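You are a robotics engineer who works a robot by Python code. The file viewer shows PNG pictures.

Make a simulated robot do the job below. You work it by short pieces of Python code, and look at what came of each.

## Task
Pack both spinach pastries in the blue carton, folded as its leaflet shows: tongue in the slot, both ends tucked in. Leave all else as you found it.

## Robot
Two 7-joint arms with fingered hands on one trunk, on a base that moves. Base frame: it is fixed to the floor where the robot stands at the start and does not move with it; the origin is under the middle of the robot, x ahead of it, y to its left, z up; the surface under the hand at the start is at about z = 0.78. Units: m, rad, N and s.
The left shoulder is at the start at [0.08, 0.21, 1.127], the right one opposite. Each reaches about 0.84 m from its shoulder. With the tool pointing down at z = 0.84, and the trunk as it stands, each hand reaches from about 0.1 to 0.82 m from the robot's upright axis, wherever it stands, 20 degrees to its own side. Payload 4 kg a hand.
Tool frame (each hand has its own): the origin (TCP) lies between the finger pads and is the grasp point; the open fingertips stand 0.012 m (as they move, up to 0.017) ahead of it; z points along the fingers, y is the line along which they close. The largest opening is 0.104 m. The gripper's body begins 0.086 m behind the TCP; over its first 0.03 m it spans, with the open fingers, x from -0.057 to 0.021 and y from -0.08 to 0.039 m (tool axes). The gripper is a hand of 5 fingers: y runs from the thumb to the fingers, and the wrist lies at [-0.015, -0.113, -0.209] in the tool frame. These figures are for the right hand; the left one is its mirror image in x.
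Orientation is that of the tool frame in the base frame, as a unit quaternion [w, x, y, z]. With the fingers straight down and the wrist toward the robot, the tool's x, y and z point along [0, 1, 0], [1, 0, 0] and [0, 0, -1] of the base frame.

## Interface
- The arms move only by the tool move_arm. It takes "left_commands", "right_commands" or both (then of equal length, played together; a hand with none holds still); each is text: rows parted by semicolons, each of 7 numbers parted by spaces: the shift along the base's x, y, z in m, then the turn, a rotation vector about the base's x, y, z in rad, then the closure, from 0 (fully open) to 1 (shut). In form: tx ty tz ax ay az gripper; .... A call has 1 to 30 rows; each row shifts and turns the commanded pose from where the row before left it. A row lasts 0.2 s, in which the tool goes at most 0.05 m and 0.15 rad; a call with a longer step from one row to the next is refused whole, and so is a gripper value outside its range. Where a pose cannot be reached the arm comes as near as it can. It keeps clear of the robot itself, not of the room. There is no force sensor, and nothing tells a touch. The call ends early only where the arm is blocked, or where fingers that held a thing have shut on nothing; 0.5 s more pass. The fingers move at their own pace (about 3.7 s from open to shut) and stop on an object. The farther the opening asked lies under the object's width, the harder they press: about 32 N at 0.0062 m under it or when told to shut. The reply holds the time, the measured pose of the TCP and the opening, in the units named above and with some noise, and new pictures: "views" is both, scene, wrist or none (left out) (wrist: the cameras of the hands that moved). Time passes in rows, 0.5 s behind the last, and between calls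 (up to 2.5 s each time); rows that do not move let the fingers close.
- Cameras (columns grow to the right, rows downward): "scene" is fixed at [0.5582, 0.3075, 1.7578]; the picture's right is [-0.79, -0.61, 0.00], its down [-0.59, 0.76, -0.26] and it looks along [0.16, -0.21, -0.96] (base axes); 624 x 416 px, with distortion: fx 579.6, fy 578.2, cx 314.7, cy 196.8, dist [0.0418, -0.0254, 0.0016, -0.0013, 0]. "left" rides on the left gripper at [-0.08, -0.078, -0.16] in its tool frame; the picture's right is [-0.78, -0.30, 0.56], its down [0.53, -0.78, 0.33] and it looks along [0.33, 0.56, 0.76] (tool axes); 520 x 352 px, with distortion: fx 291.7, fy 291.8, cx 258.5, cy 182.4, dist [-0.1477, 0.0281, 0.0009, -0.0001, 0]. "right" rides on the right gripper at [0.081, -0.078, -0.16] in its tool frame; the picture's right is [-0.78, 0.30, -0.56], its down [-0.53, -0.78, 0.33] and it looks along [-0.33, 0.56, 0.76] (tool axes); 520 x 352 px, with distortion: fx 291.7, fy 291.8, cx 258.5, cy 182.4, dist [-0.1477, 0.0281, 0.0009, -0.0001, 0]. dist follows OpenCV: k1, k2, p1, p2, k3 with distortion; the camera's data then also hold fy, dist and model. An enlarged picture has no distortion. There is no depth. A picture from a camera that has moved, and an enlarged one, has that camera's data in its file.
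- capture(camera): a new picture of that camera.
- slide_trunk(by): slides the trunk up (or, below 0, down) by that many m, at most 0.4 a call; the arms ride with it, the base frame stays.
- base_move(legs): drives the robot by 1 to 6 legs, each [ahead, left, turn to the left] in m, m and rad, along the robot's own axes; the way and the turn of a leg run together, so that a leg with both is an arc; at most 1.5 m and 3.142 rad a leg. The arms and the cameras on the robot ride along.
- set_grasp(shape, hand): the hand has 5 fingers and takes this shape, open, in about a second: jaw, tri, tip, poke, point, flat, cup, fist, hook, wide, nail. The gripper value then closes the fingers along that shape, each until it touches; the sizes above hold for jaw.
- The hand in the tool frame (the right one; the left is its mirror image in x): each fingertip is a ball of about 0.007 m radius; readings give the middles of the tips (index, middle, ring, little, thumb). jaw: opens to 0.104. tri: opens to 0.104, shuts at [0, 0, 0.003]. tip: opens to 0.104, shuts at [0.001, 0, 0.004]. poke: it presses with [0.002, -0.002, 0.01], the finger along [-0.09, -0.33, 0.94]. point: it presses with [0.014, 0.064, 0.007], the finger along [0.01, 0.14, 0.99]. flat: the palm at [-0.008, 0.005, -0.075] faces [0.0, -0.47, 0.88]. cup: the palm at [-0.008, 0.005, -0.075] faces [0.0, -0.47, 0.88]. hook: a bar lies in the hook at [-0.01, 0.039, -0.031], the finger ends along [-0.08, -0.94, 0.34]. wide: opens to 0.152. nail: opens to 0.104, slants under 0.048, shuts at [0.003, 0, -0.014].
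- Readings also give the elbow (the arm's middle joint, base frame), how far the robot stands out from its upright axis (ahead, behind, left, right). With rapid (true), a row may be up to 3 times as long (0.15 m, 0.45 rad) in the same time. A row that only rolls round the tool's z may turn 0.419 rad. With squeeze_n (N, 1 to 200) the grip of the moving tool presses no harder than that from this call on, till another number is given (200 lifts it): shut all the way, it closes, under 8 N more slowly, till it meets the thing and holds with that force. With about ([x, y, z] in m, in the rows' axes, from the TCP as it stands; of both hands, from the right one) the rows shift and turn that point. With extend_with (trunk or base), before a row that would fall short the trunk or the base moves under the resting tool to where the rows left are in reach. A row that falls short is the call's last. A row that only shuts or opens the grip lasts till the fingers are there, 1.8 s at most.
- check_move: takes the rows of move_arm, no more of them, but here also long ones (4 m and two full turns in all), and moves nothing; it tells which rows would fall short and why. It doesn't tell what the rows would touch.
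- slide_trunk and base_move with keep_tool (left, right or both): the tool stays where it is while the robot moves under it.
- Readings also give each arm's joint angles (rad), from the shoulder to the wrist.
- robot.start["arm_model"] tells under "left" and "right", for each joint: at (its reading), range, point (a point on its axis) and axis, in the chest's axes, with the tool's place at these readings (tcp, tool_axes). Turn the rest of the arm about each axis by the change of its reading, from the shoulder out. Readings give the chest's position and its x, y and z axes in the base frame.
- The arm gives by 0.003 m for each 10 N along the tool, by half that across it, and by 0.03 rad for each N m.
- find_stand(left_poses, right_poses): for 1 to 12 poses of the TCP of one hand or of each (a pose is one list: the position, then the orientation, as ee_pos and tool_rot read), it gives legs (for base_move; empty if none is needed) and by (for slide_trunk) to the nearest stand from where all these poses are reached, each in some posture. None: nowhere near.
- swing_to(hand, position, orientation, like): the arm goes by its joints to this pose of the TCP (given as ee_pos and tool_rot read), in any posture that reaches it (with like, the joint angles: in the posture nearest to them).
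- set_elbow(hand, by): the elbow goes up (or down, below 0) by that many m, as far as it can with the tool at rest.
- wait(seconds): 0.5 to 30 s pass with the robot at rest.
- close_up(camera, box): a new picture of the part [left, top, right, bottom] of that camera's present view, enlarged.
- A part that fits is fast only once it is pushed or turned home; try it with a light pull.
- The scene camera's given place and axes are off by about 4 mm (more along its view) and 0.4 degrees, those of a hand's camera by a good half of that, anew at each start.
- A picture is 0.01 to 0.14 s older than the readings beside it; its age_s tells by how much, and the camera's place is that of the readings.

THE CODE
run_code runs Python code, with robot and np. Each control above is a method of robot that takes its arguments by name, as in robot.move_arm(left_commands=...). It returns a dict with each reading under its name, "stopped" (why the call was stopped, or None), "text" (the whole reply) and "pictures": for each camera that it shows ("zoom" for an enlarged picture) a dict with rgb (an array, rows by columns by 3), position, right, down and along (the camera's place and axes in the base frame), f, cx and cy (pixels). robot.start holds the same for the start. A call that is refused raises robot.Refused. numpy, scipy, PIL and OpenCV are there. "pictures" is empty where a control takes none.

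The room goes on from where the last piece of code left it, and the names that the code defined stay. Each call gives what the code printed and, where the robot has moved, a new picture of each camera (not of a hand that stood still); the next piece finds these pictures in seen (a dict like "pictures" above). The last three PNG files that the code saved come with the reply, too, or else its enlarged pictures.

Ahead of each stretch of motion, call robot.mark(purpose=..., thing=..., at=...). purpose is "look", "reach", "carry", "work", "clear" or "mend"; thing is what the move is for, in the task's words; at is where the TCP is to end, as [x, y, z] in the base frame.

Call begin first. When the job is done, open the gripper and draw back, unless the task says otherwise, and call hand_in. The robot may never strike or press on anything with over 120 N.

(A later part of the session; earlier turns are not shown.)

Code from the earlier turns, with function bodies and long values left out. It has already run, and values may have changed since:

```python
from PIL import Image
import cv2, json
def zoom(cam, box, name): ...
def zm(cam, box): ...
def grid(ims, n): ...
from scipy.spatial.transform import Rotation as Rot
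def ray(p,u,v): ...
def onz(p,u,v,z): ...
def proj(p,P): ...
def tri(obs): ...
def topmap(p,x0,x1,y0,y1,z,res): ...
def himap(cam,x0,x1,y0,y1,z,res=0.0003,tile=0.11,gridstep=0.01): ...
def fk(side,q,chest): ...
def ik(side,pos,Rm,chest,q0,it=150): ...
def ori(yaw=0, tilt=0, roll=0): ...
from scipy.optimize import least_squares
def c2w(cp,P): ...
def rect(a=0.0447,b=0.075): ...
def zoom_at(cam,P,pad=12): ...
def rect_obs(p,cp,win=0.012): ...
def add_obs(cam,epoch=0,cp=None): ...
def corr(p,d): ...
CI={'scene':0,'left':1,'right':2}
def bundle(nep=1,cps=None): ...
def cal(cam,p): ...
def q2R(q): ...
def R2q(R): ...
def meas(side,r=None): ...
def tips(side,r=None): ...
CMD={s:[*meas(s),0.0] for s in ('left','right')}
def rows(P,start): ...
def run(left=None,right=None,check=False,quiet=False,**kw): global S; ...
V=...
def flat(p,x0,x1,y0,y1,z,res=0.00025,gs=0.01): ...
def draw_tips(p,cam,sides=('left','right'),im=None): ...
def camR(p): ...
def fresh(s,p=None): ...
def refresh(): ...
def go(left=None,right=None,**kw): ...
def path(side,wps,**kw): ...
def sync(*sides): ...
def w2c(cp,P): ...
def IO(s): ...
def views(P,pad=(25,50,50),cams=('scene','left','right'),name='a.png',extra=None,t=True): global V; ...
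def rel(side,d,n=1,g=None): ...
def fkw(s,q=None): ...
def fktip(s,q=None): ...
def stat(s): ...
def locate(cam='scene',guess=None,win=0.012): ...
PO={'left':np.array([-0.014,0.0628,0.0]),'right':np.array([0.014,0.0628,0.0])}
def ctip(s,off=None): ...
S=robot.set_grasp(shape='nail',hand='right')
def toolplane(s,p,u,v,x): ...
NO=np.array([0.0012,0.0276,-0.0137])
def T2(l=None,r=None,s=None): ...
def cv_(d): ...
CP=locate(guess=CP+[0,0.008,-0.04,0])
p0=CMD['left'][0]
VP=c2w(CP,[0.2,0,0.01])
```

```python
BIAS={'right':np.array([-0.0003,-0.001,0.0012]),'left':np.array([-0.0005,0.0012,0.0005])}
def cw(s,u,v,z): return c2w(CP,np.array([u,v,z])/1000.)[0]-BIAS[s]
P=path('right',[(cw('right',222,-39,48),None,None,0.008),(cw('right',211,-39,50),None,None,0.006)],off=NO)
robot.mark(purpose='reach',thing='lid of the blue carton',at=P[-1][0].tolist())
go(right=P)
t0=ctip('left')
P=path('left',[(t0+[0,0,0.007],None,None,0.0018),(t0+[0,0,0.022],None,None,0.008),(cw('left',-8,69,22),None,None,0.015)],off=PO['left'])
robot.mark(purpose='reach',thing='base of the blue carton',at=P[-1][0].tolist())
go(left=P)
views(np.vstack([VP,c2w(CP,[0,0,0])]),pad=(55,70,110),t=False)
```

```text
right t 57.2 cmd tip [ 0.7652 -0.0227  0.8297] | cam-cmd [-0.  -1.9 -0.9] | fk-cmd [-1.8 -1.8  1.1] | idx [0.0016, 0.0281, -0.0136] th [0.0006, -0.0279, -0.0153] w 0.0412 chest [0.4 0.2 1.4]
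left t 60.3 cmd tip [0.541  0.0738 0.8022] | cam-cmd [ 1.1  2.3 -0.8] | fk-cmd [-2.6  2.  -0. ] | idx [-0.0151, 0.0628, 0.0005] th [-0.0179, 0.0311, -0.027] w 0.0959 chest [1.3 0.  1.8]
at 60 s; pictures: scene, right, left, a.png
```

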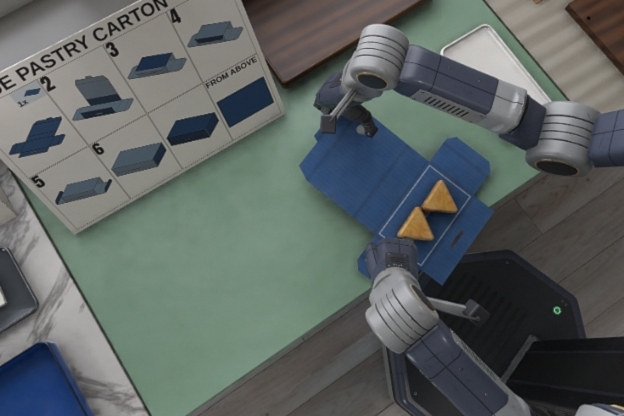

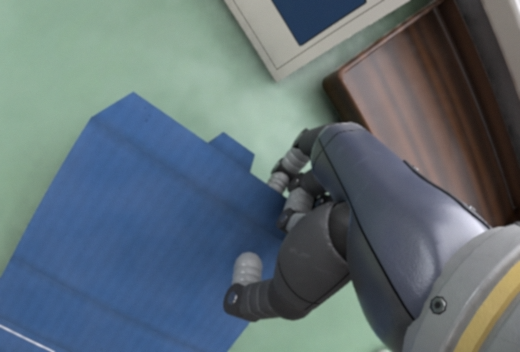

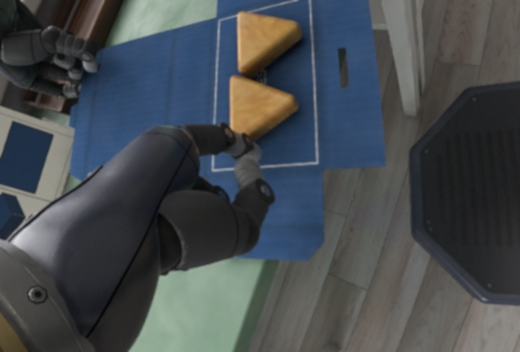

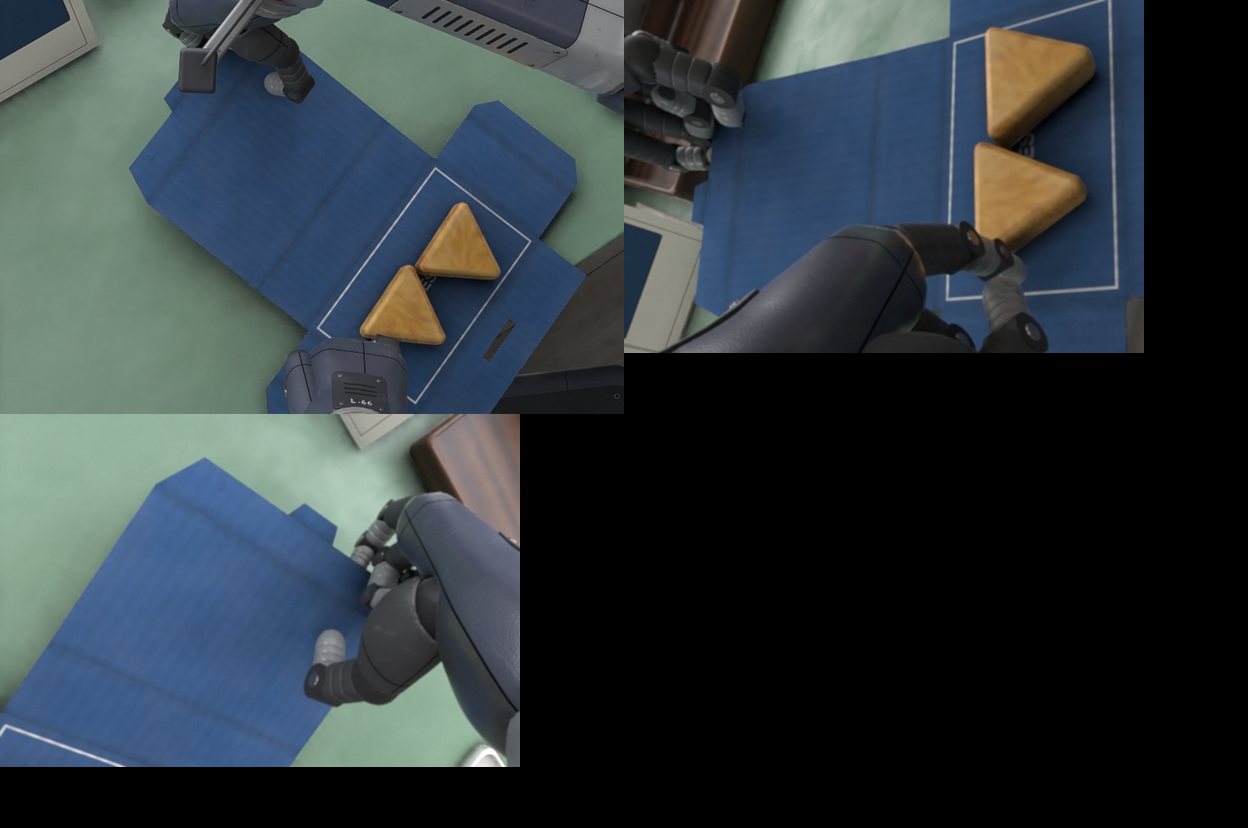

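```python
PAN={ # name: (parent, hinge point, axis, polygon) in mm, flat coordinates
'base':(None,None,None,[(-50,-80),(-50,80),(50,80),(50,-80)]),
'A':('base',(-50,0),(0,1),[(-50,80),(-93.4,80),(-93.4,-80),(-50,-80)]),
'B':('base',(50,0),(0,-1),[(50,80),(95.9,80),(95.9,-80),(50,-80)]),
'C':('B',(95.9,0),(0,-1),[(95.9,80),(198.3,80),(198.3,-80),(95.9,-80)]),
'D':('C',(198.3,0),(0,-1),[(198.3,80),(224.3,68.4),(224.3,-68.4),(198.3,-80)]),
'E':('D',(224.3,0),(0,-1),[(224.3,16.2),(235.3,12),(235.3,-12),(224.3,-16.2)]),
'L':('base',(0,80),(1,0),[(48.5,80),(48.5,122),(-48.5,122),(-48.5,80)]),
'TL':('L',(0,122),(1,0),[(48.5,122),(48.5,133),(36.3,147),(-36.3,147),(-48.5,133),(-48.5,122)]),
'R':('base',(0,-80),(-1,0),[(48.5,-80),(48.5,-122),(-48.5,-122),(-48.5,-80)]),
'TR':('R',(0,-122),(-1,0),[(48.5,-122),(48.5,-133),(36.3,-147),(-36.3,-147),(-48.5,-133),(-48.5,-122)])}
ST=dict(x=CP[0],y=CP[1],z=CP[3],yaw=np.degrees(CP[2]),rx=0,ry=0,A=0,B=0,C=0,D=0,E=0,L=0,TL=0,R=0,TR=0)
def frame(st,n):
    par,hp,ax,_=PAN[n]
    if par is None: return Rot.from_euler('ZYX',[st['yaw'],st['ry'],st['rx']],degrees=True).as_matrix(),np.array([st['x'],st['y'],st['z']])
    R,t=frame(st,par); h=np.array([*hp,-0.7])/1e3; Ri=Rot.from_rotvec(np.radians(st[n])*np.array([*ax,0.])).as_matrix()
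    return R@Ri,R@(h-Ri@h)+t
def pt(st,n,u,v,w=0):
    R,t=frame(st,n); return R@np.array([u,v,w])/1e3+t
def polys(st):
    out=[np.array([pt(st,n,*p) for p in PAN[n][3]]) for n in PAN]
    out.append(np.array([pt(st,'A',*p) for p in [(-65.2,17.4),(-71.3,17.4),(-71.3,-17.4),(-65.2,-17.4)]]))
    return out
def wire(p,cam,im,st=None):
    q=cal(cam,p)
    for Pn in polys(st or ST):
        if ((Pn-q['position'])@q['along']).min()<0.02: continue
        cv2.polylines(im,[(proj(q,Pn)*16).astype(np.int32)],True,(255,255,0),1,cv2.LINE_AA,4)
    return im
def camof(u,v):
    if v>=414: return 'right',u,v-414
    if u>=624: return 'left',u-624,v
    return 'scene',u,v
def fit(obs,free,show=True,pri=None):
    # obs: (panel,u,v,px,py) in the 2x2 sheet; each wrist camera may shift a little
    global ST
    def res(x):
        st=dict(ST,**dict(zip(free,x[4:]))); r=[x[:4]/0.003]
        for o in obs:
            c,a,b=camof(o[-2],o[-1]); q=cal(c,V[c])
            if c!='scene': k=2*(CI[c]-1); q=corr(q,np.array([0,0,0,x[k],x[k+1],0]))
            Pw=pt(st,*o[:-2]); d=(Pw-q['position'])@q['along']
            r.append((proj(q,Pw)[0]-[a,b])*d/q['f']/0.0007)
        r.append([(x[4+i]-ST[k])/(0.1 if k in 'xyz' else 100) for i,k in enumerate(free)])
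        return np.concatenate(r)
    s=least_squares(res,np.r_[np.zeros(4),[ST[k] for k in free]],x_scale=np.r_[[0.003]*4,[0.001 if k in 'xyz' else 1 for k in free]])
    sd=np.sqrt(np.diag(np.linalg.inv(s.jac.T@s.jac)))
    ST=dict(ST,**dict(zip(free,s.x[4:])))
    print('  '.join('%s=%.4g(%.2g)'%(k,ST[k],e) for k,e in zip(free,sd[4:])),'| res mm',(np.linalg.norm(s.fun[4:4+2*len(obs)].reshape(-1,2),axis=1)*0.7).round(1))
    CP[:3]=ST['x'],ST['y'],np.radians(ST['yaw'])
    if show: sheet(True,'b.png')
def sheet(w=False,name='a.png',t=False):
    G=np.zeros((766,1144,3),np.uint8)
    for c,(r0,c0) in (('scene',(0,0)),('left',(0,624)),('right',(414,0))):
        if c in V:
            im=(255*(V[c]['rgb']/255.)**0.75).astype(np.uint8)
            if w: im=wire(V[c],c,im)
            if t: im=draw_tips(V[c],c,im=im)
            G[r0:r0+im.shape[0],c0:c0+im.shape[1]]=im
    Image.fromarray(G).save(name)
def views(P,pad=(25,50,50),w=False,t=False,name='a.png'):
    global V
    V={}
    for c,pd in zip(('scene','left','right'),pad):
        try: V[c]=zoom_at(c,np.atleast_2d(P),pd)
        except Exception as e: print(c,'no view')
    sheet(w,name,t)
W1,W2=44.6,75
fit([('base',W1,W2,318,328),('base',W1,-W2,436,168),('base',-W1,-W2,530,241),('base',-W1,W2,415,402),('D',224.3,68.4,130,168),('C',198.3,80,148,204),('A',-93.4,-80,585,276),('TR',36.3,-147,498,101),
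('base',W1,W2,947,299),('base',W1,-W2,954,44),('base',-W1,W2,1117,287),('E',235.3,12,692,221),('C',198.3,-80,749,85),
('D',224.3,68.4,205,458),('C',198.3,80,155,485),('E',235.3,12,305,503),('E',235.3,-12,337,526),('base',W1,W2,6,726)],['x','y','z','yaw','rx','ry','B','C'])
Rr,tt=frame(ST,'D'); print(Rr.T@(tips('right')[0]-tt)); Rr,tt=frame(ST,'base'); print(Rr.T@(tips('left')[0]-tt))
```

```text
x=0.5459(0.00025)  y=0.007864(0.00034)  z=0.7889(0.00078)  yaw=1.625(0.096)  rx=-2.921(0.29)  ry=-10.09(0.66)  B=-5.727(2.5)  C=11.07(3.4) | res mm [0.1 0.4 0.1 0.6 0.8 0.4 0.2 0.6 0.4 0.9 0.6 0.9 0.8 0.6 1.1 0.3 0.6 0.3]
Traceback (most recent call last):
  File "code41", line 70, in <module>
    fit([('base',W1,W2,318,328),('base',W1,-W2,436,168),('base',-W1,-W2,530,241),('base',-W1,W2,415,402),('D',224.3,68.4,130,168),('C',198.3,80,148,204),('A',-93.4,-80,585,276),('TR',36.3,-147,498,101),
    ~~~^^^^^^^^^^^^^^^^^^^^^^^^^^^^^^^^^^^^^^^^^^^^^^^^^^^^^^^^^^^^^^^^^^^^^^^^^^^^^^^^^^^^^^^^^^^^^^^^^^^^^^^^^^^^^^^^^^^^^^^^^^^^^^^^^^^^^^^^^^^^^^^^^^^^^^^^^^^^^^^^^^^^^^^^^^^^^^^^^^^^^^^^^^^^^^^^^^^
  File "code41", line 52, in fit
    if show: sheet(True,'b.png')
             ~~~~~^^^^^^^^^^^^^^
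  File "code41", line 60, in sheet
    G[r0:r0+im.shape[0],c0:c0+im.shape[1]]=im
    ~^^^^^^^^^^^^^^^^^^^^^^^^^^^^^^^^^^^^^
ValueError: could not broadcast input array from shape (353,520,3) into shape (352,520,3)
at 60 s; pictures: none, as the robot has not moved
```

```python
def sheet(w=False,name='a.png',t=False):
    G=np.zeros((770,1146,3),np.uint8)
    for c,(r0,c0) in (('scene',(0,0)),('left',(0,624)),('right',(414,0))):
        if c in V:
            im=(255*(V[c]['rgb']/255.)**0.75).astype(np.uint8)
            if w: im=wire(V[c],c,im)
            if t: im=draw_tips(V[c],c,im=im)
            G[r0:r0+im.shape[0],c0:c0+im.shape[1]]=im
    Image.fromarray(G).save(name)
def inp(n,P):
    Rr,tt=frame(ST,n); return ((np.array(P)-tt)@Rr*1e3).round(1)
print(inp('D',tips('right')[[0,4]]),inp('base',tips('left')[[0,4]]))
sheet(True,'b.png',True)
views(tips('right')[0],pad=(20,30,40))
```

```text
[[221.2 -38.9  -6.3]
 [179.3 -40.9  30.4]] [[ 0.5 67.6 16.1]
 [-8.6 87.5 52.1]]
at 60 s; pictures: b.png, a.png
```

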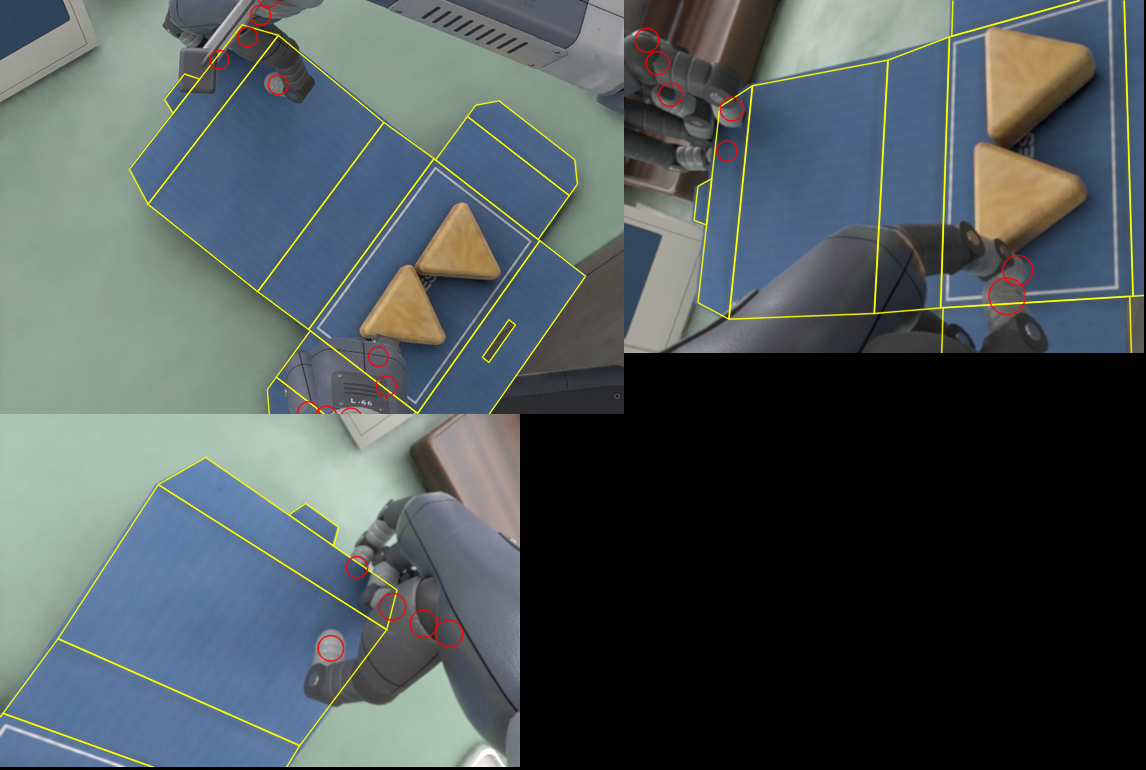

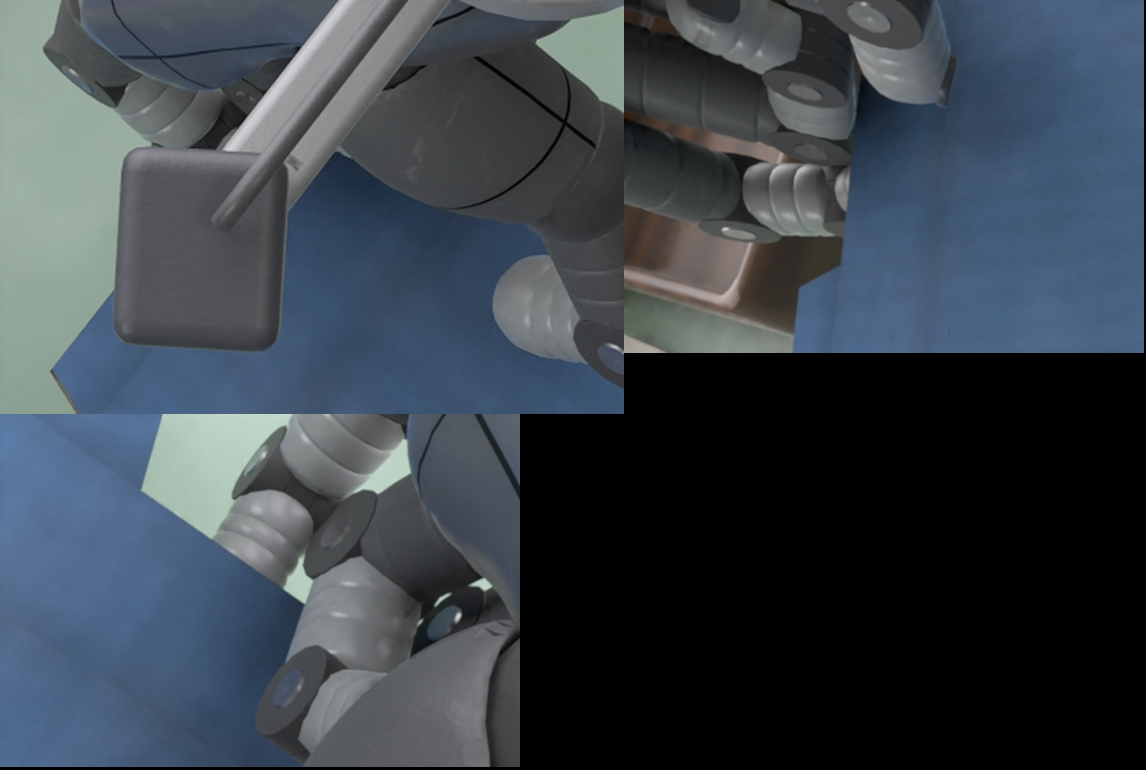

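```python
CP[0]+=0.0007
PL=path('left',[(cw('left',-2,69,16),None,None,0.004),(cw('left',-1,69,1.5),None,None,0.0025)],off=PO['left'])
PR=rel('right',[-0.0085,0,0],len(PL))
robot.mark(purpose='work',thing='back wall of the blue carton',at=PL[-1][0].tolist())
go(left=PL,right=PR)
views(np.vstack([VP,c2w(CP,[0,0,0])]),pad=(55,70,110))
```

```text
left t 62.5 cmd tip [0.5435 0.0759 0.7816] | cam-cmd [ 0.2 -0.3  7. ] | fk-cmd [-1.6  0.5  6.3] | idx [-0.0144, 0.0623, 0.0007] th [-0.0179, 0.0311, -0.027] w 0.0 chest [ 0.8 -0.8  1.8]
right t 62.5 cmd tip [ 0.7568 -0.0235  0.8307] | cam-cmd [-1.  -2.4 -1.3] | fk-cmd [-2.3 -2.2  0.4] | idx [0.0008, 0.0278, -0.0146] th [0.0006, -0.0279, -0.0153] w 0.0407 chest [ 0.8 -0.8  1.8]
at 63 s; pictures: scene, right, left, a.png
```

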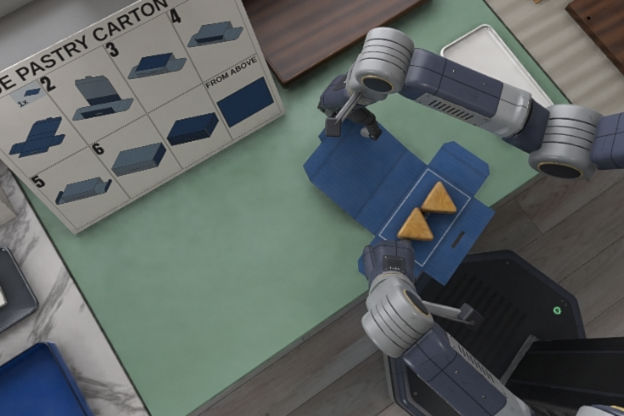

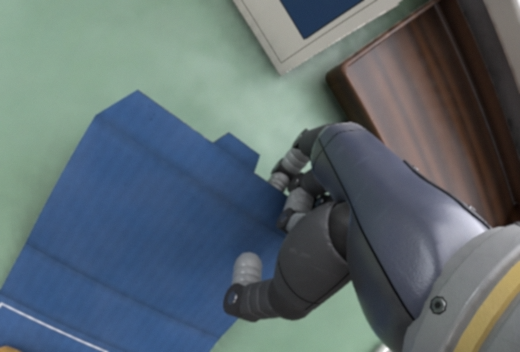

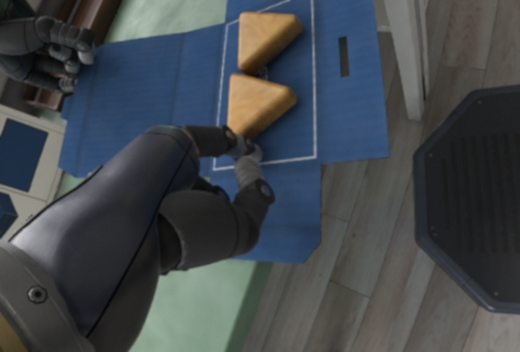

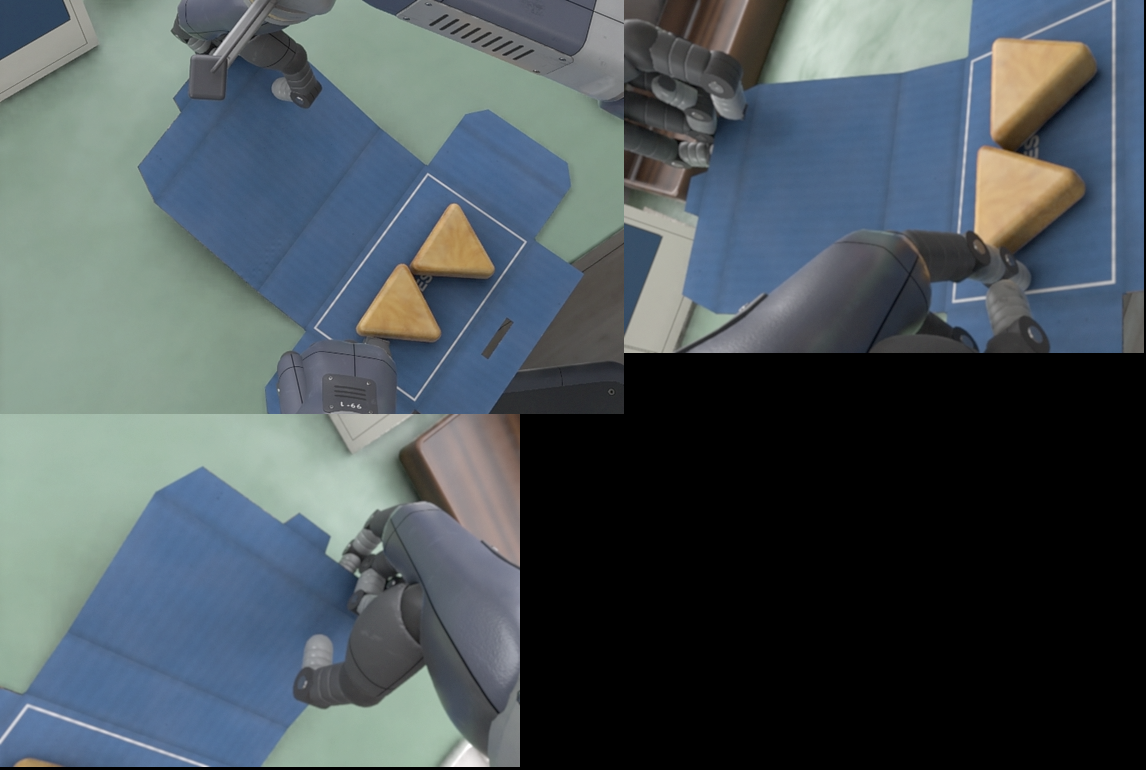

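```python
ST.update(rx=0,ry=0,z=0.7812,B=10,C=10)
fit([('base',W1,W2,315,328),('base',W1,-W2,428,174),('base',-W1,-W2,526,242),('base',-W1,W2,414,399),('D',224.3,68.4,139,166),('C',198.3,80,155,202),('A',-93.4,-80,584,270),('TR',36.3,-147,489,109),('B',95.9,80,255,288),('B',95.9,-80,381,129),
('base',W1,W2,954,301),('base',W1,-W2,972,61),('base',-W1,W2,1114,282),('E',235.3,12,685,208),('C',198.3,-80,748,86),('C',198.3,80,722,314),('D',224.3,68.4,686,294),('B',95.9,-80,901,72),
('D',224.3,68.4,203,466),('C',198.3,80,156,493),('E',235.3,12,299,513),('E',235.3,-12,330,536),('base',W1,W2,28,706),('B',95.9,80,68,633),('B',95.9,-80,287,728)],['x','y','z','yaw','rx','ry','B','C','D'])
print(inp('D',tips('right')[[0,4]]),inp('base',tips('left')[[0,4]]))
```

```text
x=0.545(0.00022)  y=0.006793(0.0003)  z=0.7793(0.00074)  yaw=1.011(0.095)  rx=-1.175(0.19)  ry=0.2338(0.67)  B=12.1(1.2)  C=10.75(1.1)  D=-0.9081(1.5) | res mm [0.6 1.  1.2 0.1 1.4 0.4 2.3 1.1 2.2 2.  1.1 0.6 0.4 2.1 6.  2.5 1.4 0.5 1.1 0.6 0.3 0.2 1.1 1.7 1.3]
[[218.1 -37.4  -7.1]
 [180.6 -38.9  34. ]] [[ -0.2  68.7  10.7]
 [-16.3  89.5  43.2]]
at 63 s; pictures: b.png
```

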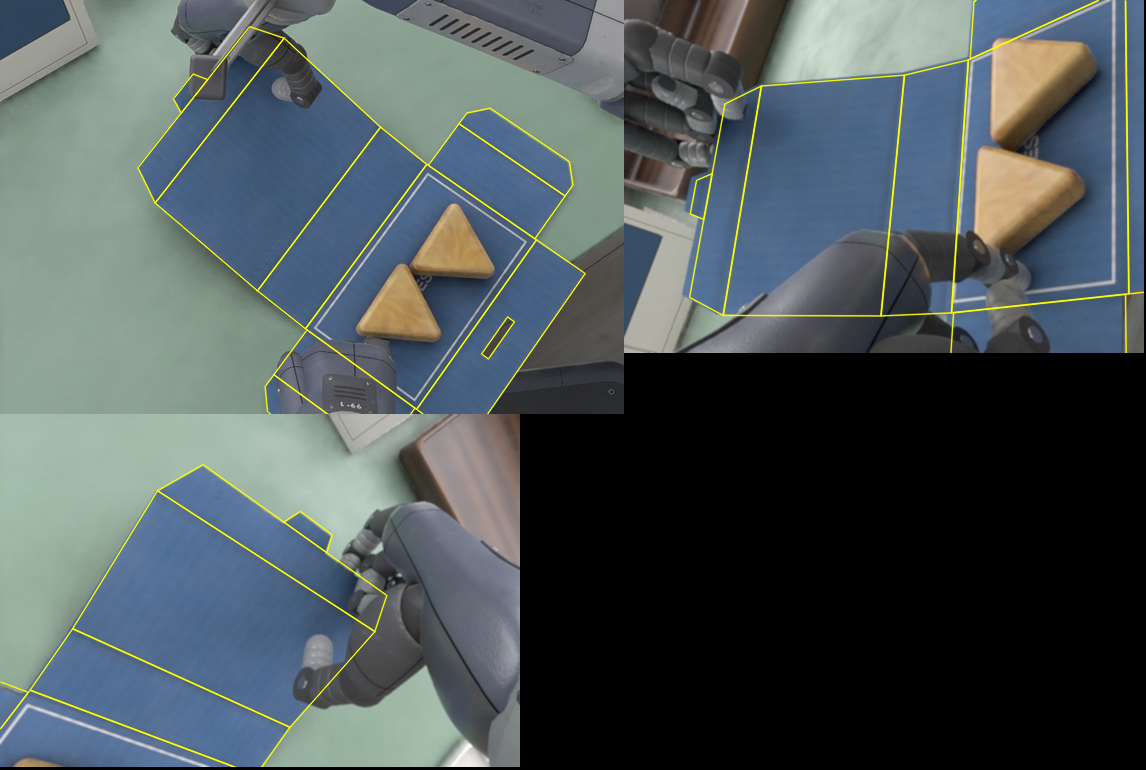

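```python
ST.update(rx=0,ry=0,z=0.7812,D=0)
def fp(**kw): return pt(dict(ST,**kw),'D',216,-37.4,-8)-BIAS['right']
print(fp(),ctip('right',NO))
P=path('right',[fp(B=b,C=11+(b-12)*0.2) for b in (15,20,26,32,38,43,46)],off=NO)
robot.mark(purpose='work',thing='back wall of the blue carton',at=P[-1][0].tolist())
go(right=P); ST.update(B=46,C=18); print(S['right_joint angles'])
def allpts(names=None): return np.vstack([[pt(ST,n,*p) for p in PAN[n][3]] for n in (names or PAN)])
views(allpts(['base','B','C','D','E']),pad=(8,8,8),w=False)
```

```text
[ 0.7543 -0.0259  0.8288] [ 0.7563 -0.0231  0.83  ]
right t 64.4 cmd tip [ 0.6855 -0.0275  0.9178] | cam-cmd [-2.  -2.6 -0.2] | fk-cmd [-3.4 -1.9  0.2] | idx [0.0009, 0.0255, -0.0138] th [0.0006, -0.0279, -0.0153] w 0.0401 chest [-0.5 -0.7  1.2]
[-0.283, 0.613, -0.141, 1.595, 0.009, -2.007, 0.38]
at 64 s; pictures: scene, right, a.png
```

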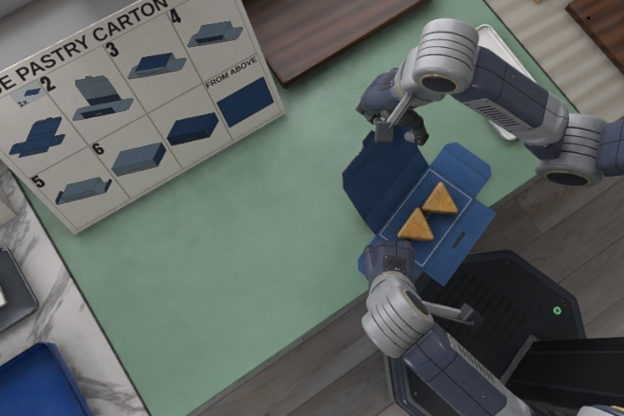

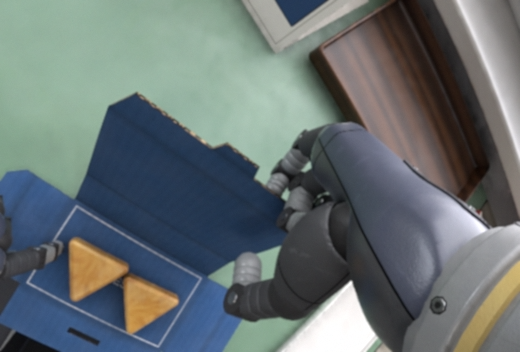

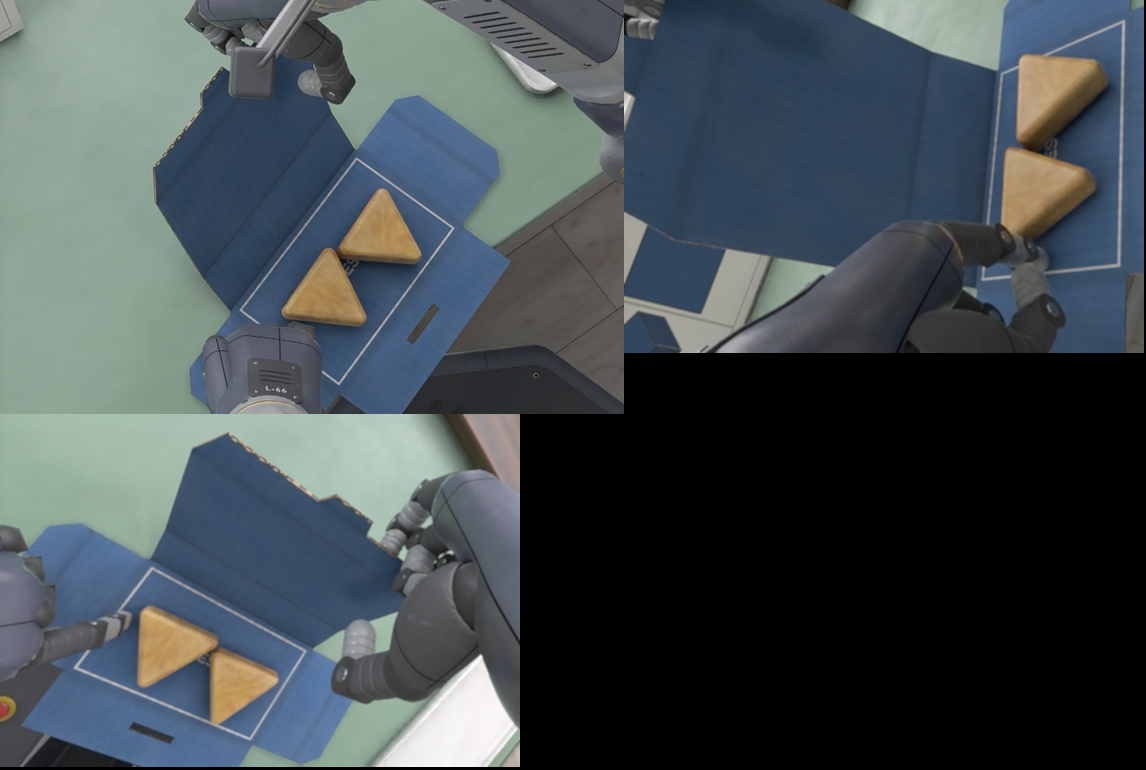

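```python
def fit(obs,free,show=True):
    global ST
    def res(x):
        st=dict(ST,**dict(zip(free,x[12:]))); r=[x[:12]/np.tile([0.002]*3+[0.005]*3,2)]
        for o in obs:
            c,a,b=camof(o[-2],o[-1]); q=cal(c,V[c])
            if c!='scene': k=6*(CI[c]-1); q=corr(q,x[k:k+6])
            Pw=pt(st,*o[:-2]); d=(Pw-q['position'])@q['along']
            r.append((proj(q,Pw)[0]-[a,b])*d/q['f']/0.0007)
        r.append([(x[12+i]-ST[k])/(0.1 if k in 'xyz' else 100) for i,k in enumerate(free)])
        return np.concatenate(r)
    s=least_squares(res,np.r_[np.zeros(12),[ST[k] for k in free]],x_scale=np.r_[[0.003]*12,[0.001 if k in 'xyz' else 1 for k in free]])
    sd=np.sqrt(np.diag(np.linalg.inv(s.jac.T@s.jac)))
    ST=dict(ST,**dict(zip(free,s.x[12:])))
    print('  '.join('%s=%.4g(%.2g)'%(k,ST[k],e) for k,e in zip(free,sd[12:])),'| res mm',(np.linalg.norm(s.fun[12:12+2*len(obs)].reshape(-1,2),axis=1)*0.7).round(1),'cam',(s.x[:12]*1e3).round(1))
    CP[:3]=ST['x'],ST['y'],np.radians(ST['yaw'])
    for c in ('left','right'):
        if c in V: k=6*(CI[c]-1); V[c]=corr(V[c],s.x[k:k+6])
    if show: sheet(True,'b.png')
fit([('base',W1,W2,240,313),('base',W1,-W2,357,158),('base',-W1,-W2,453,229),('base',-W1,W2,339,385),('D',224.3,68.4,155,168),('C',198.3,80,156,201),('A',-93.4,-80,510,260),('TR',36.3,-147,419,95),('B',95.9,80,204,276),
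('base',W1,W2,983,280),('base',W1,-W2,1001,74),('base',-W1,W2,1120,265),('base',-W1,-W2,1123,21),('C',198.3,80,675,238),('B',95.9,-80,932,51),
('D',224.3,68.4,228,435),('C',198.3,80,192,449),('E',235.3,12,337,497),('E',235.3,-12,371,524),('base',W1,W2,152,568),('base',W1,-W2,305,651),('base',-W1,-W2,250,739),('base',-W1,W2,76,668)],['x','y','z','yaw','rx','ry','B','C','D'])
print(inp('D',tips('right')[[0,4]]),inp('base',tips('left')[[0,4]]))
```

```text
x=0.543(0.00027)  y=0.007175(0.00048)  z=0.7806(0.0013)  yaw=0.08471(0.13)  rx=0.2346(0.16)  ry=-0.03716(0.46)  B=49.49(1.1)  C=11.81(1.3)  D=1.705(1.6) | res mm [2.1 0.7 0.8 0.8 0.6 0.7 1.5 0.6 0.8 0.6 0.8 0.4 0.5 0.5 0.5 0.7 0.5 0.6 1.  0.3 0.2 0.3 0.4] cam [ 1.5 -0.4 -0.4 -1.3  0.8  2.5 -0.4  0.1 -0.8  3.3 -1.2  1.1]
[[215.2 -36.8  -5. ]
 [214.9 -38.4  48.4]] [[  1.7  69.2   6.5]
 [-14.7  90.6  38.6]]
at 64 s; pictures: b.png
```

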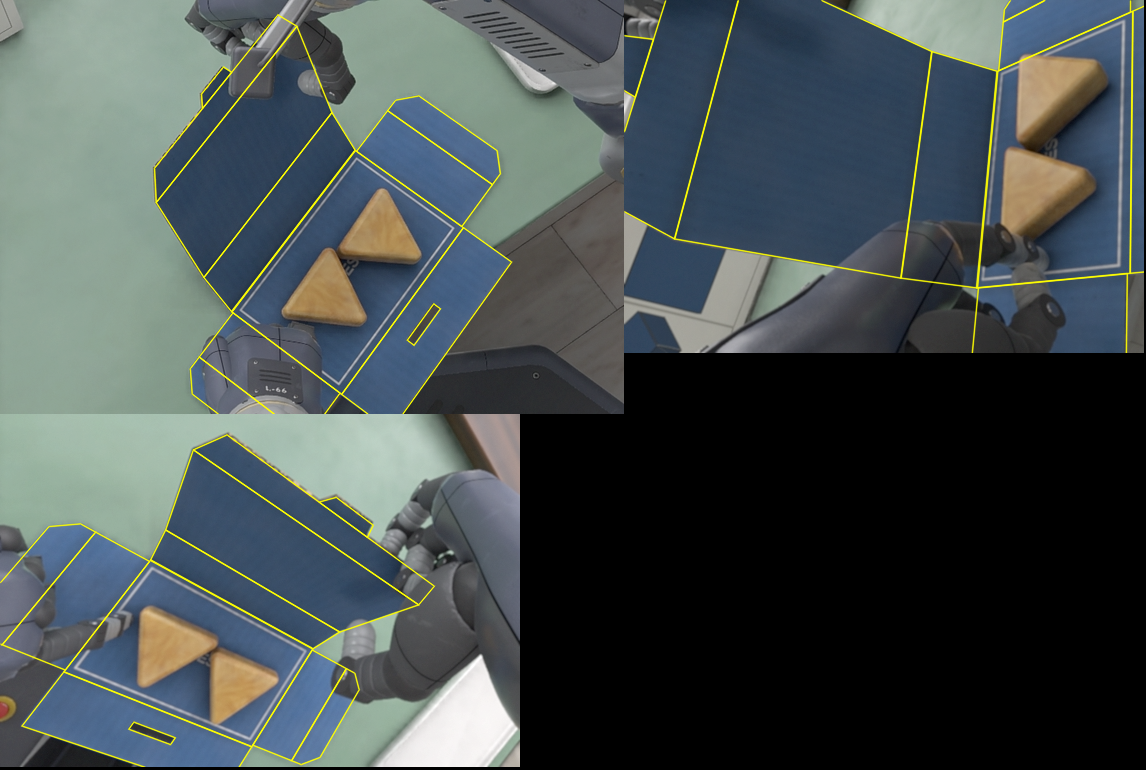

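```python
ST.update(rx=0,ry=0,z=0.7812)
d0=ctip('right',NO)-fp()
bs=[54,61,69,77,85,92,98,102,105]
P=path('right',[(fp(B=b)+d0*(1-(b-49.5)/55.5)+np.array([0.0,0.001,0]),ori(2,25-33*(b-49.5)/55.5)) for b in bs],off=NO)
r=run(right=P,check=True)
if 'every row is in reach' in r['text']:
    robot.mark(purpose='work',thing='back wall of the blue carton',at=P[-1][0].tolist())
    go(right=P); ST.update(B=105); print(S['right_joint angles'])
    views(allpts(['base','B','C','D','E']),pad=(8,8,8),w=True,name='b.png'); sheet()
```

```text
every row is in reach
right fingertips at the last pose, as now bent (base frame): [[0.531, -0.031, 0.934], [0.498, -0.042, 0.963], [0.494, -0.058, 0.97], [0.492, -0.07, 0.976], [0.478, -0.033, 0.928]]
right t 66.9 cmd tip [ 0.5328 -0.0293  0.9338] | cam-cmd [-0.9 -1.7 -2.3] | fk-cmd [-2.2 -1.8 -2.6] | idx [0.0002, 0.0271, -0.0135] th [0.0006, -0.0279, -0.0153] w 0.0403 chest [-0.9 -1.1  1.7]
[-0.744, -0.209, -0.262, 2.34, -0.668, -1.597, 0.749]
at 67 s; pictures: scene, right, b.png, a.png
```

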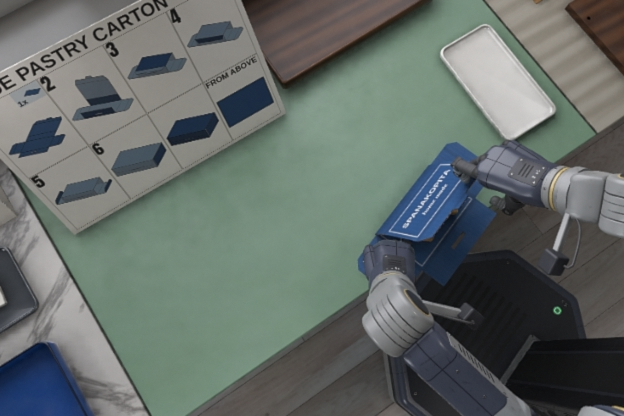

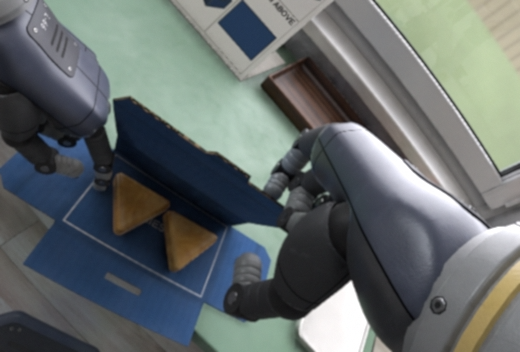

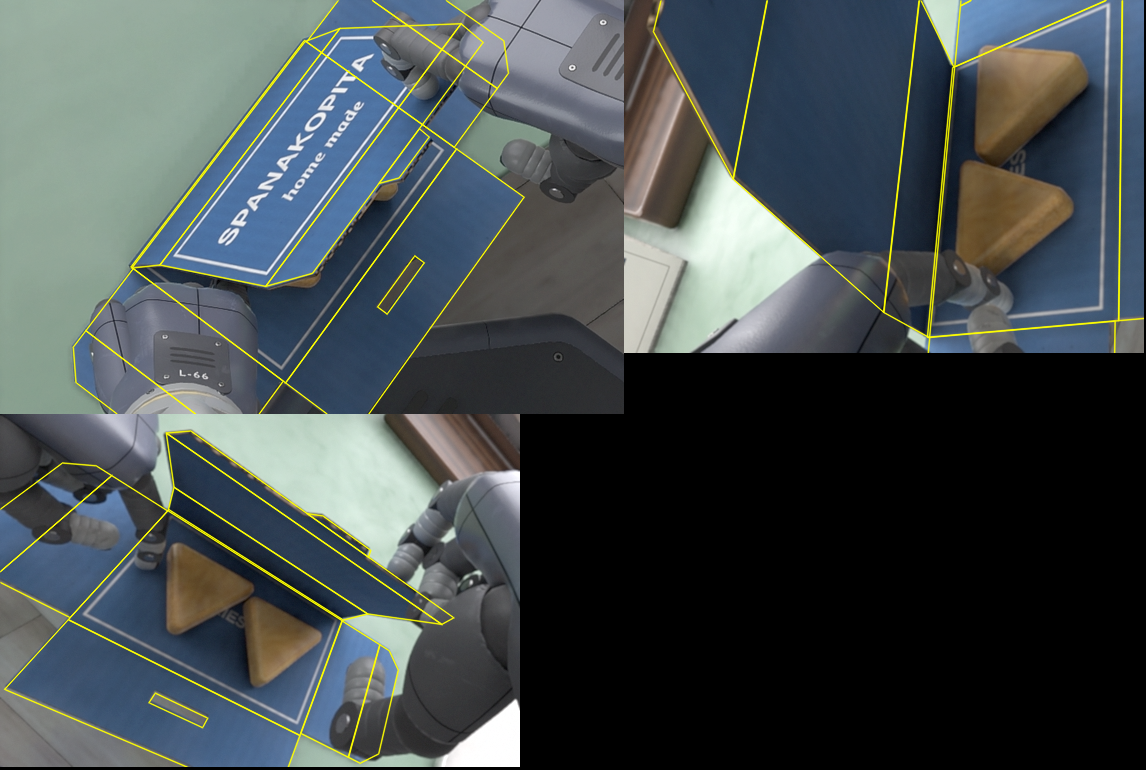

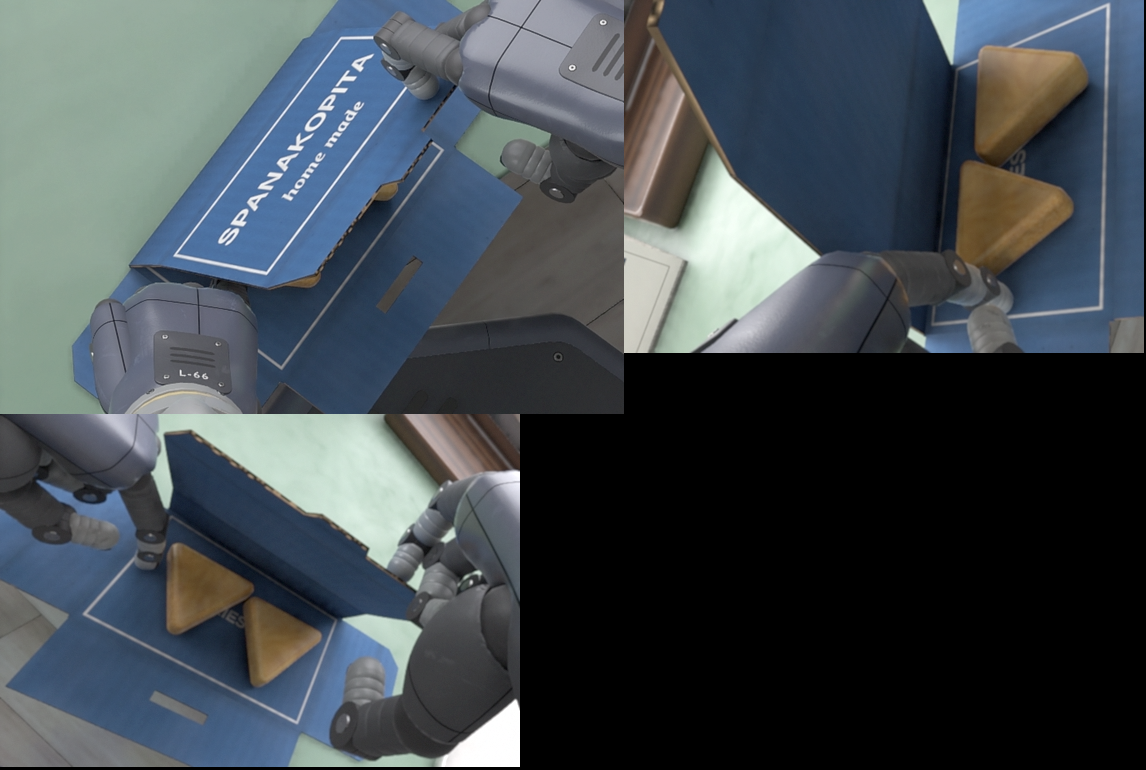

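```python
BIAS['right']=np.array([-0.001,-0.002,-0.001])
P=path('right',[fp(B=b,C=c,D=0)+[0,0,dz] for b,c,dz in [(101,9,0),(96,5,0),(91,1.5,0),(87,0,0.001),(84,0,0.002)]],off=NO)
robot.mark(purpose='clear',thing='back wall of the blue carton',at=P[-1][0].tolist())
go(right=P); ST.update(B=89,C=0,D=0)
views(allpts(['base','B','C','D','E']),pad=(8,8,8),w=True,name='b.png'); sheet()
```

```text
right t 68.4 cmd tip [ 0.6182 -0.0291  0.9476] | cam-cmd [ 0.  -2.6 -1.9] | fk-cmd [-1.2 -2.7 -1.6] | idx [0.0002, 0.0271, -0.0135] th [0.0006, -0.0279, -0.0153] w 0.0408 chest [-0.7 -1.1  1.7]
at 68 s; pictures: scene, right, b.png, a.png
```

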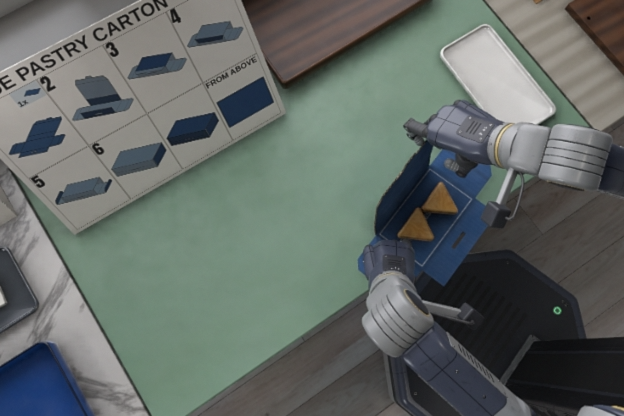

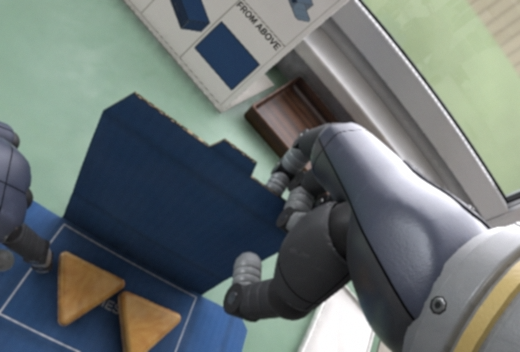

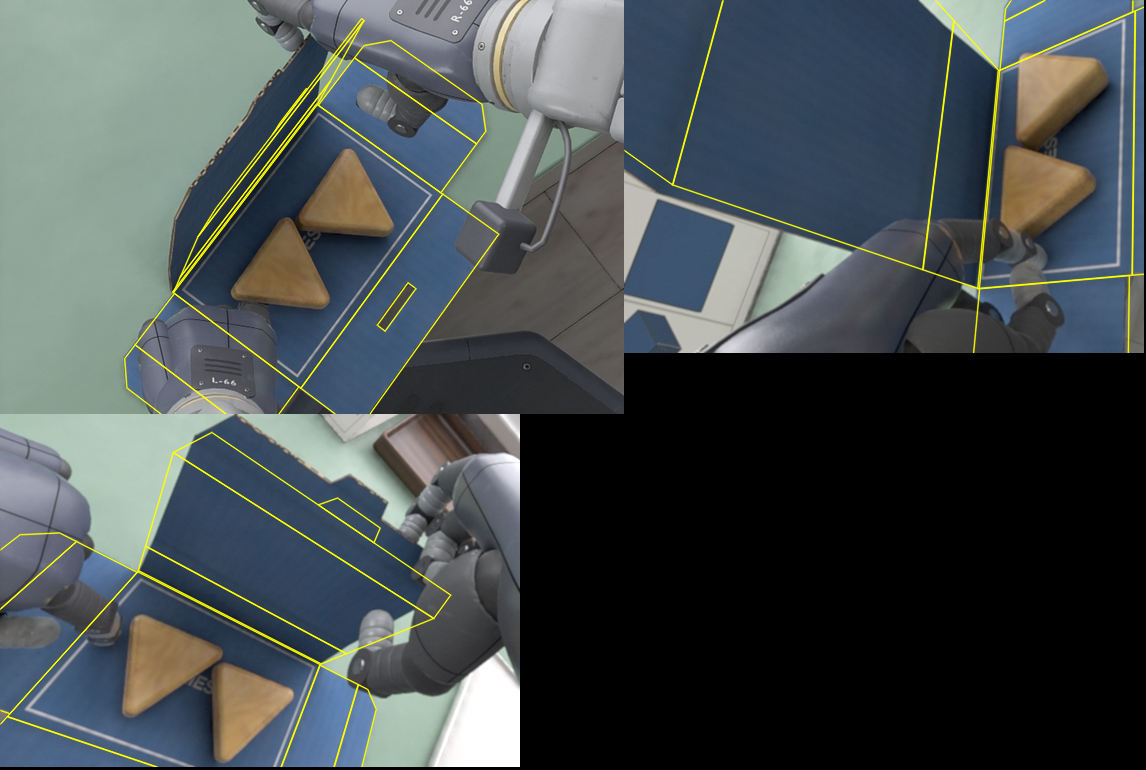

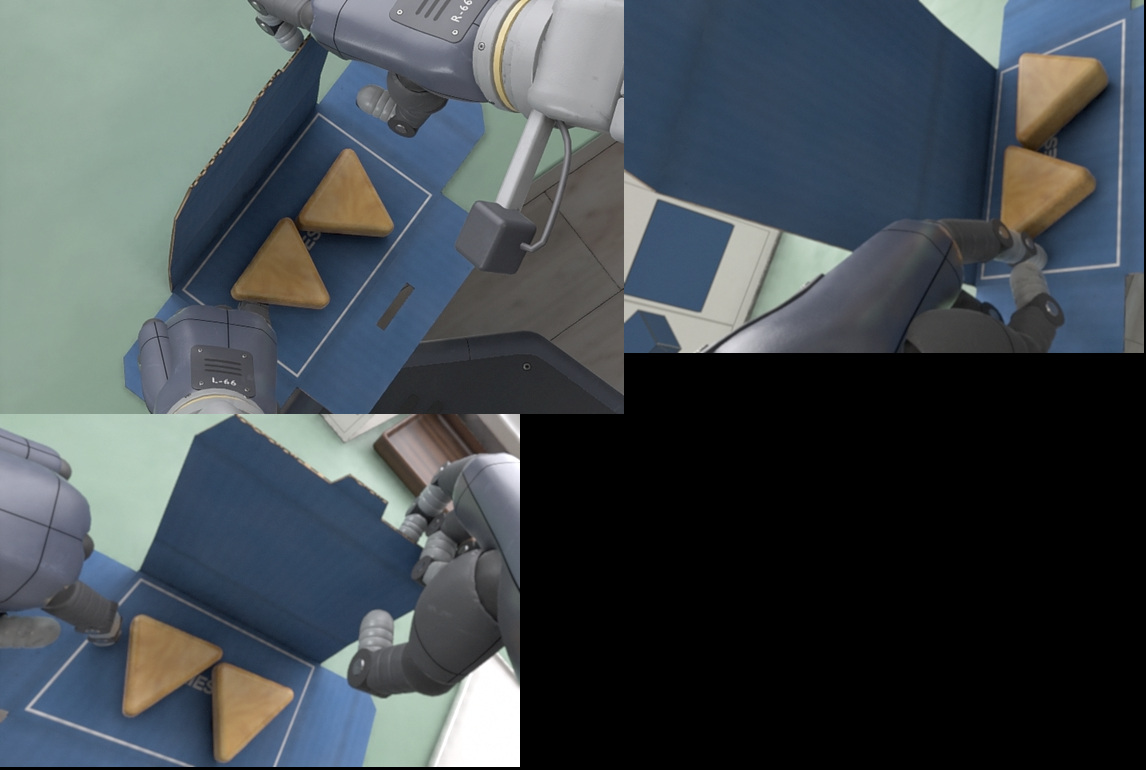

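```python
fit([('base',W1,W2,184,291),('base',W1,-W2,319,113),('base',-W1,-W2,431,195),('base',-W1,W2,298,376),('D',224.3,68.4,192,189),('C',198.3,80,177,219),('B',95.9,80,171,271),
('base',W1,W2,982,278),('base',W1,-W2,1002,73),('base',-W1,W2,1119,265),('base',-W1,-W2,1123,21),('C',198.3,80,659,193),('B',95.9,-80,943,26),
('D',224.3,68.4,236,417),('C',198.3,80,195,437),('E',235.3,12,349,477),('E',235.3,-12,387,505),('base',W1,W2,141,580),('base',W1,-W2,314,668),('base',-W1,W2,27,709),('B',95.9,80,155,541)],['x','y','yaw','B','C','D'])
print(inp('D',tips('right')[[0,4]]),inp('base',tips('left')[[0,4]]))
```

```text
x=0.5428(0.00032)  y=0.006842(0.00028)  yaw=-0.008631(0.16)  B=80.42(0.65)  C=4.137(0.91)  D=0.7777(1.7) | res mm [0.5 0.5 0.5 0.2 0.6 0.7 0.8 0.6 0.5 0.3 0.1 0.2 0.9 0.8 0.3 0.2 0.7 0.5 0.4 0.6 1.2] cam [ 1.2  0.5 -1.  -0.   1.1  1.6 -0.1  0.2 -0.9  3.5 -0.5 -0.8]
[[216.9 -38.5  -7.3]
 [206.7 -39.6  46.8]] [[  1.6  68.2   6.8]
 [-14.5  89.2  38.2]]
at 68 s; pictures: b.png
```

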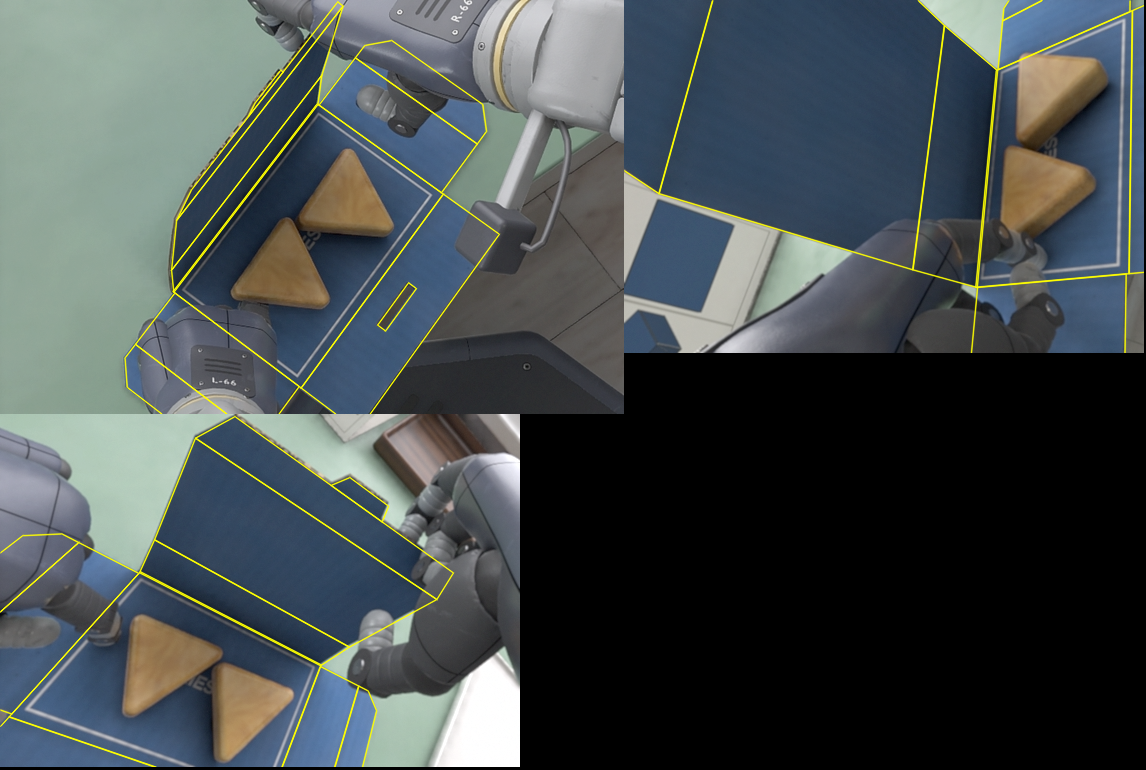

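```python
P=path('right',[fp(B=b,C=c,D=0)+[0,0,dz] for b,c,dz in [(80,0,0.002),(75,0,0.002),(71,0,0.002)]],off=NO)
robot.mark(purpose='clear',thing='back wall of the blue carton',at=P[-1][0].tolist())
go(right=P); ST.update(B=75,C=1,D=0)
views(allpts(['base','B','C','D','E']),pad=(12,12,20))
```

```text
right t 69.4 cmd tip [ 0.6543 -0.0296  0.9378] | cam-cmd [-0.4 -4.8 -0.1] | fk-cmd [-1.5 -3.  -1.2] | idx [0.0002, 0.0271, -0.0135] th [0.0006, -0.0279, -0.0153] w 0.0408 chest [-0.4  0.   1.3]
at 69 s; pictures: scene, right, a.png
```

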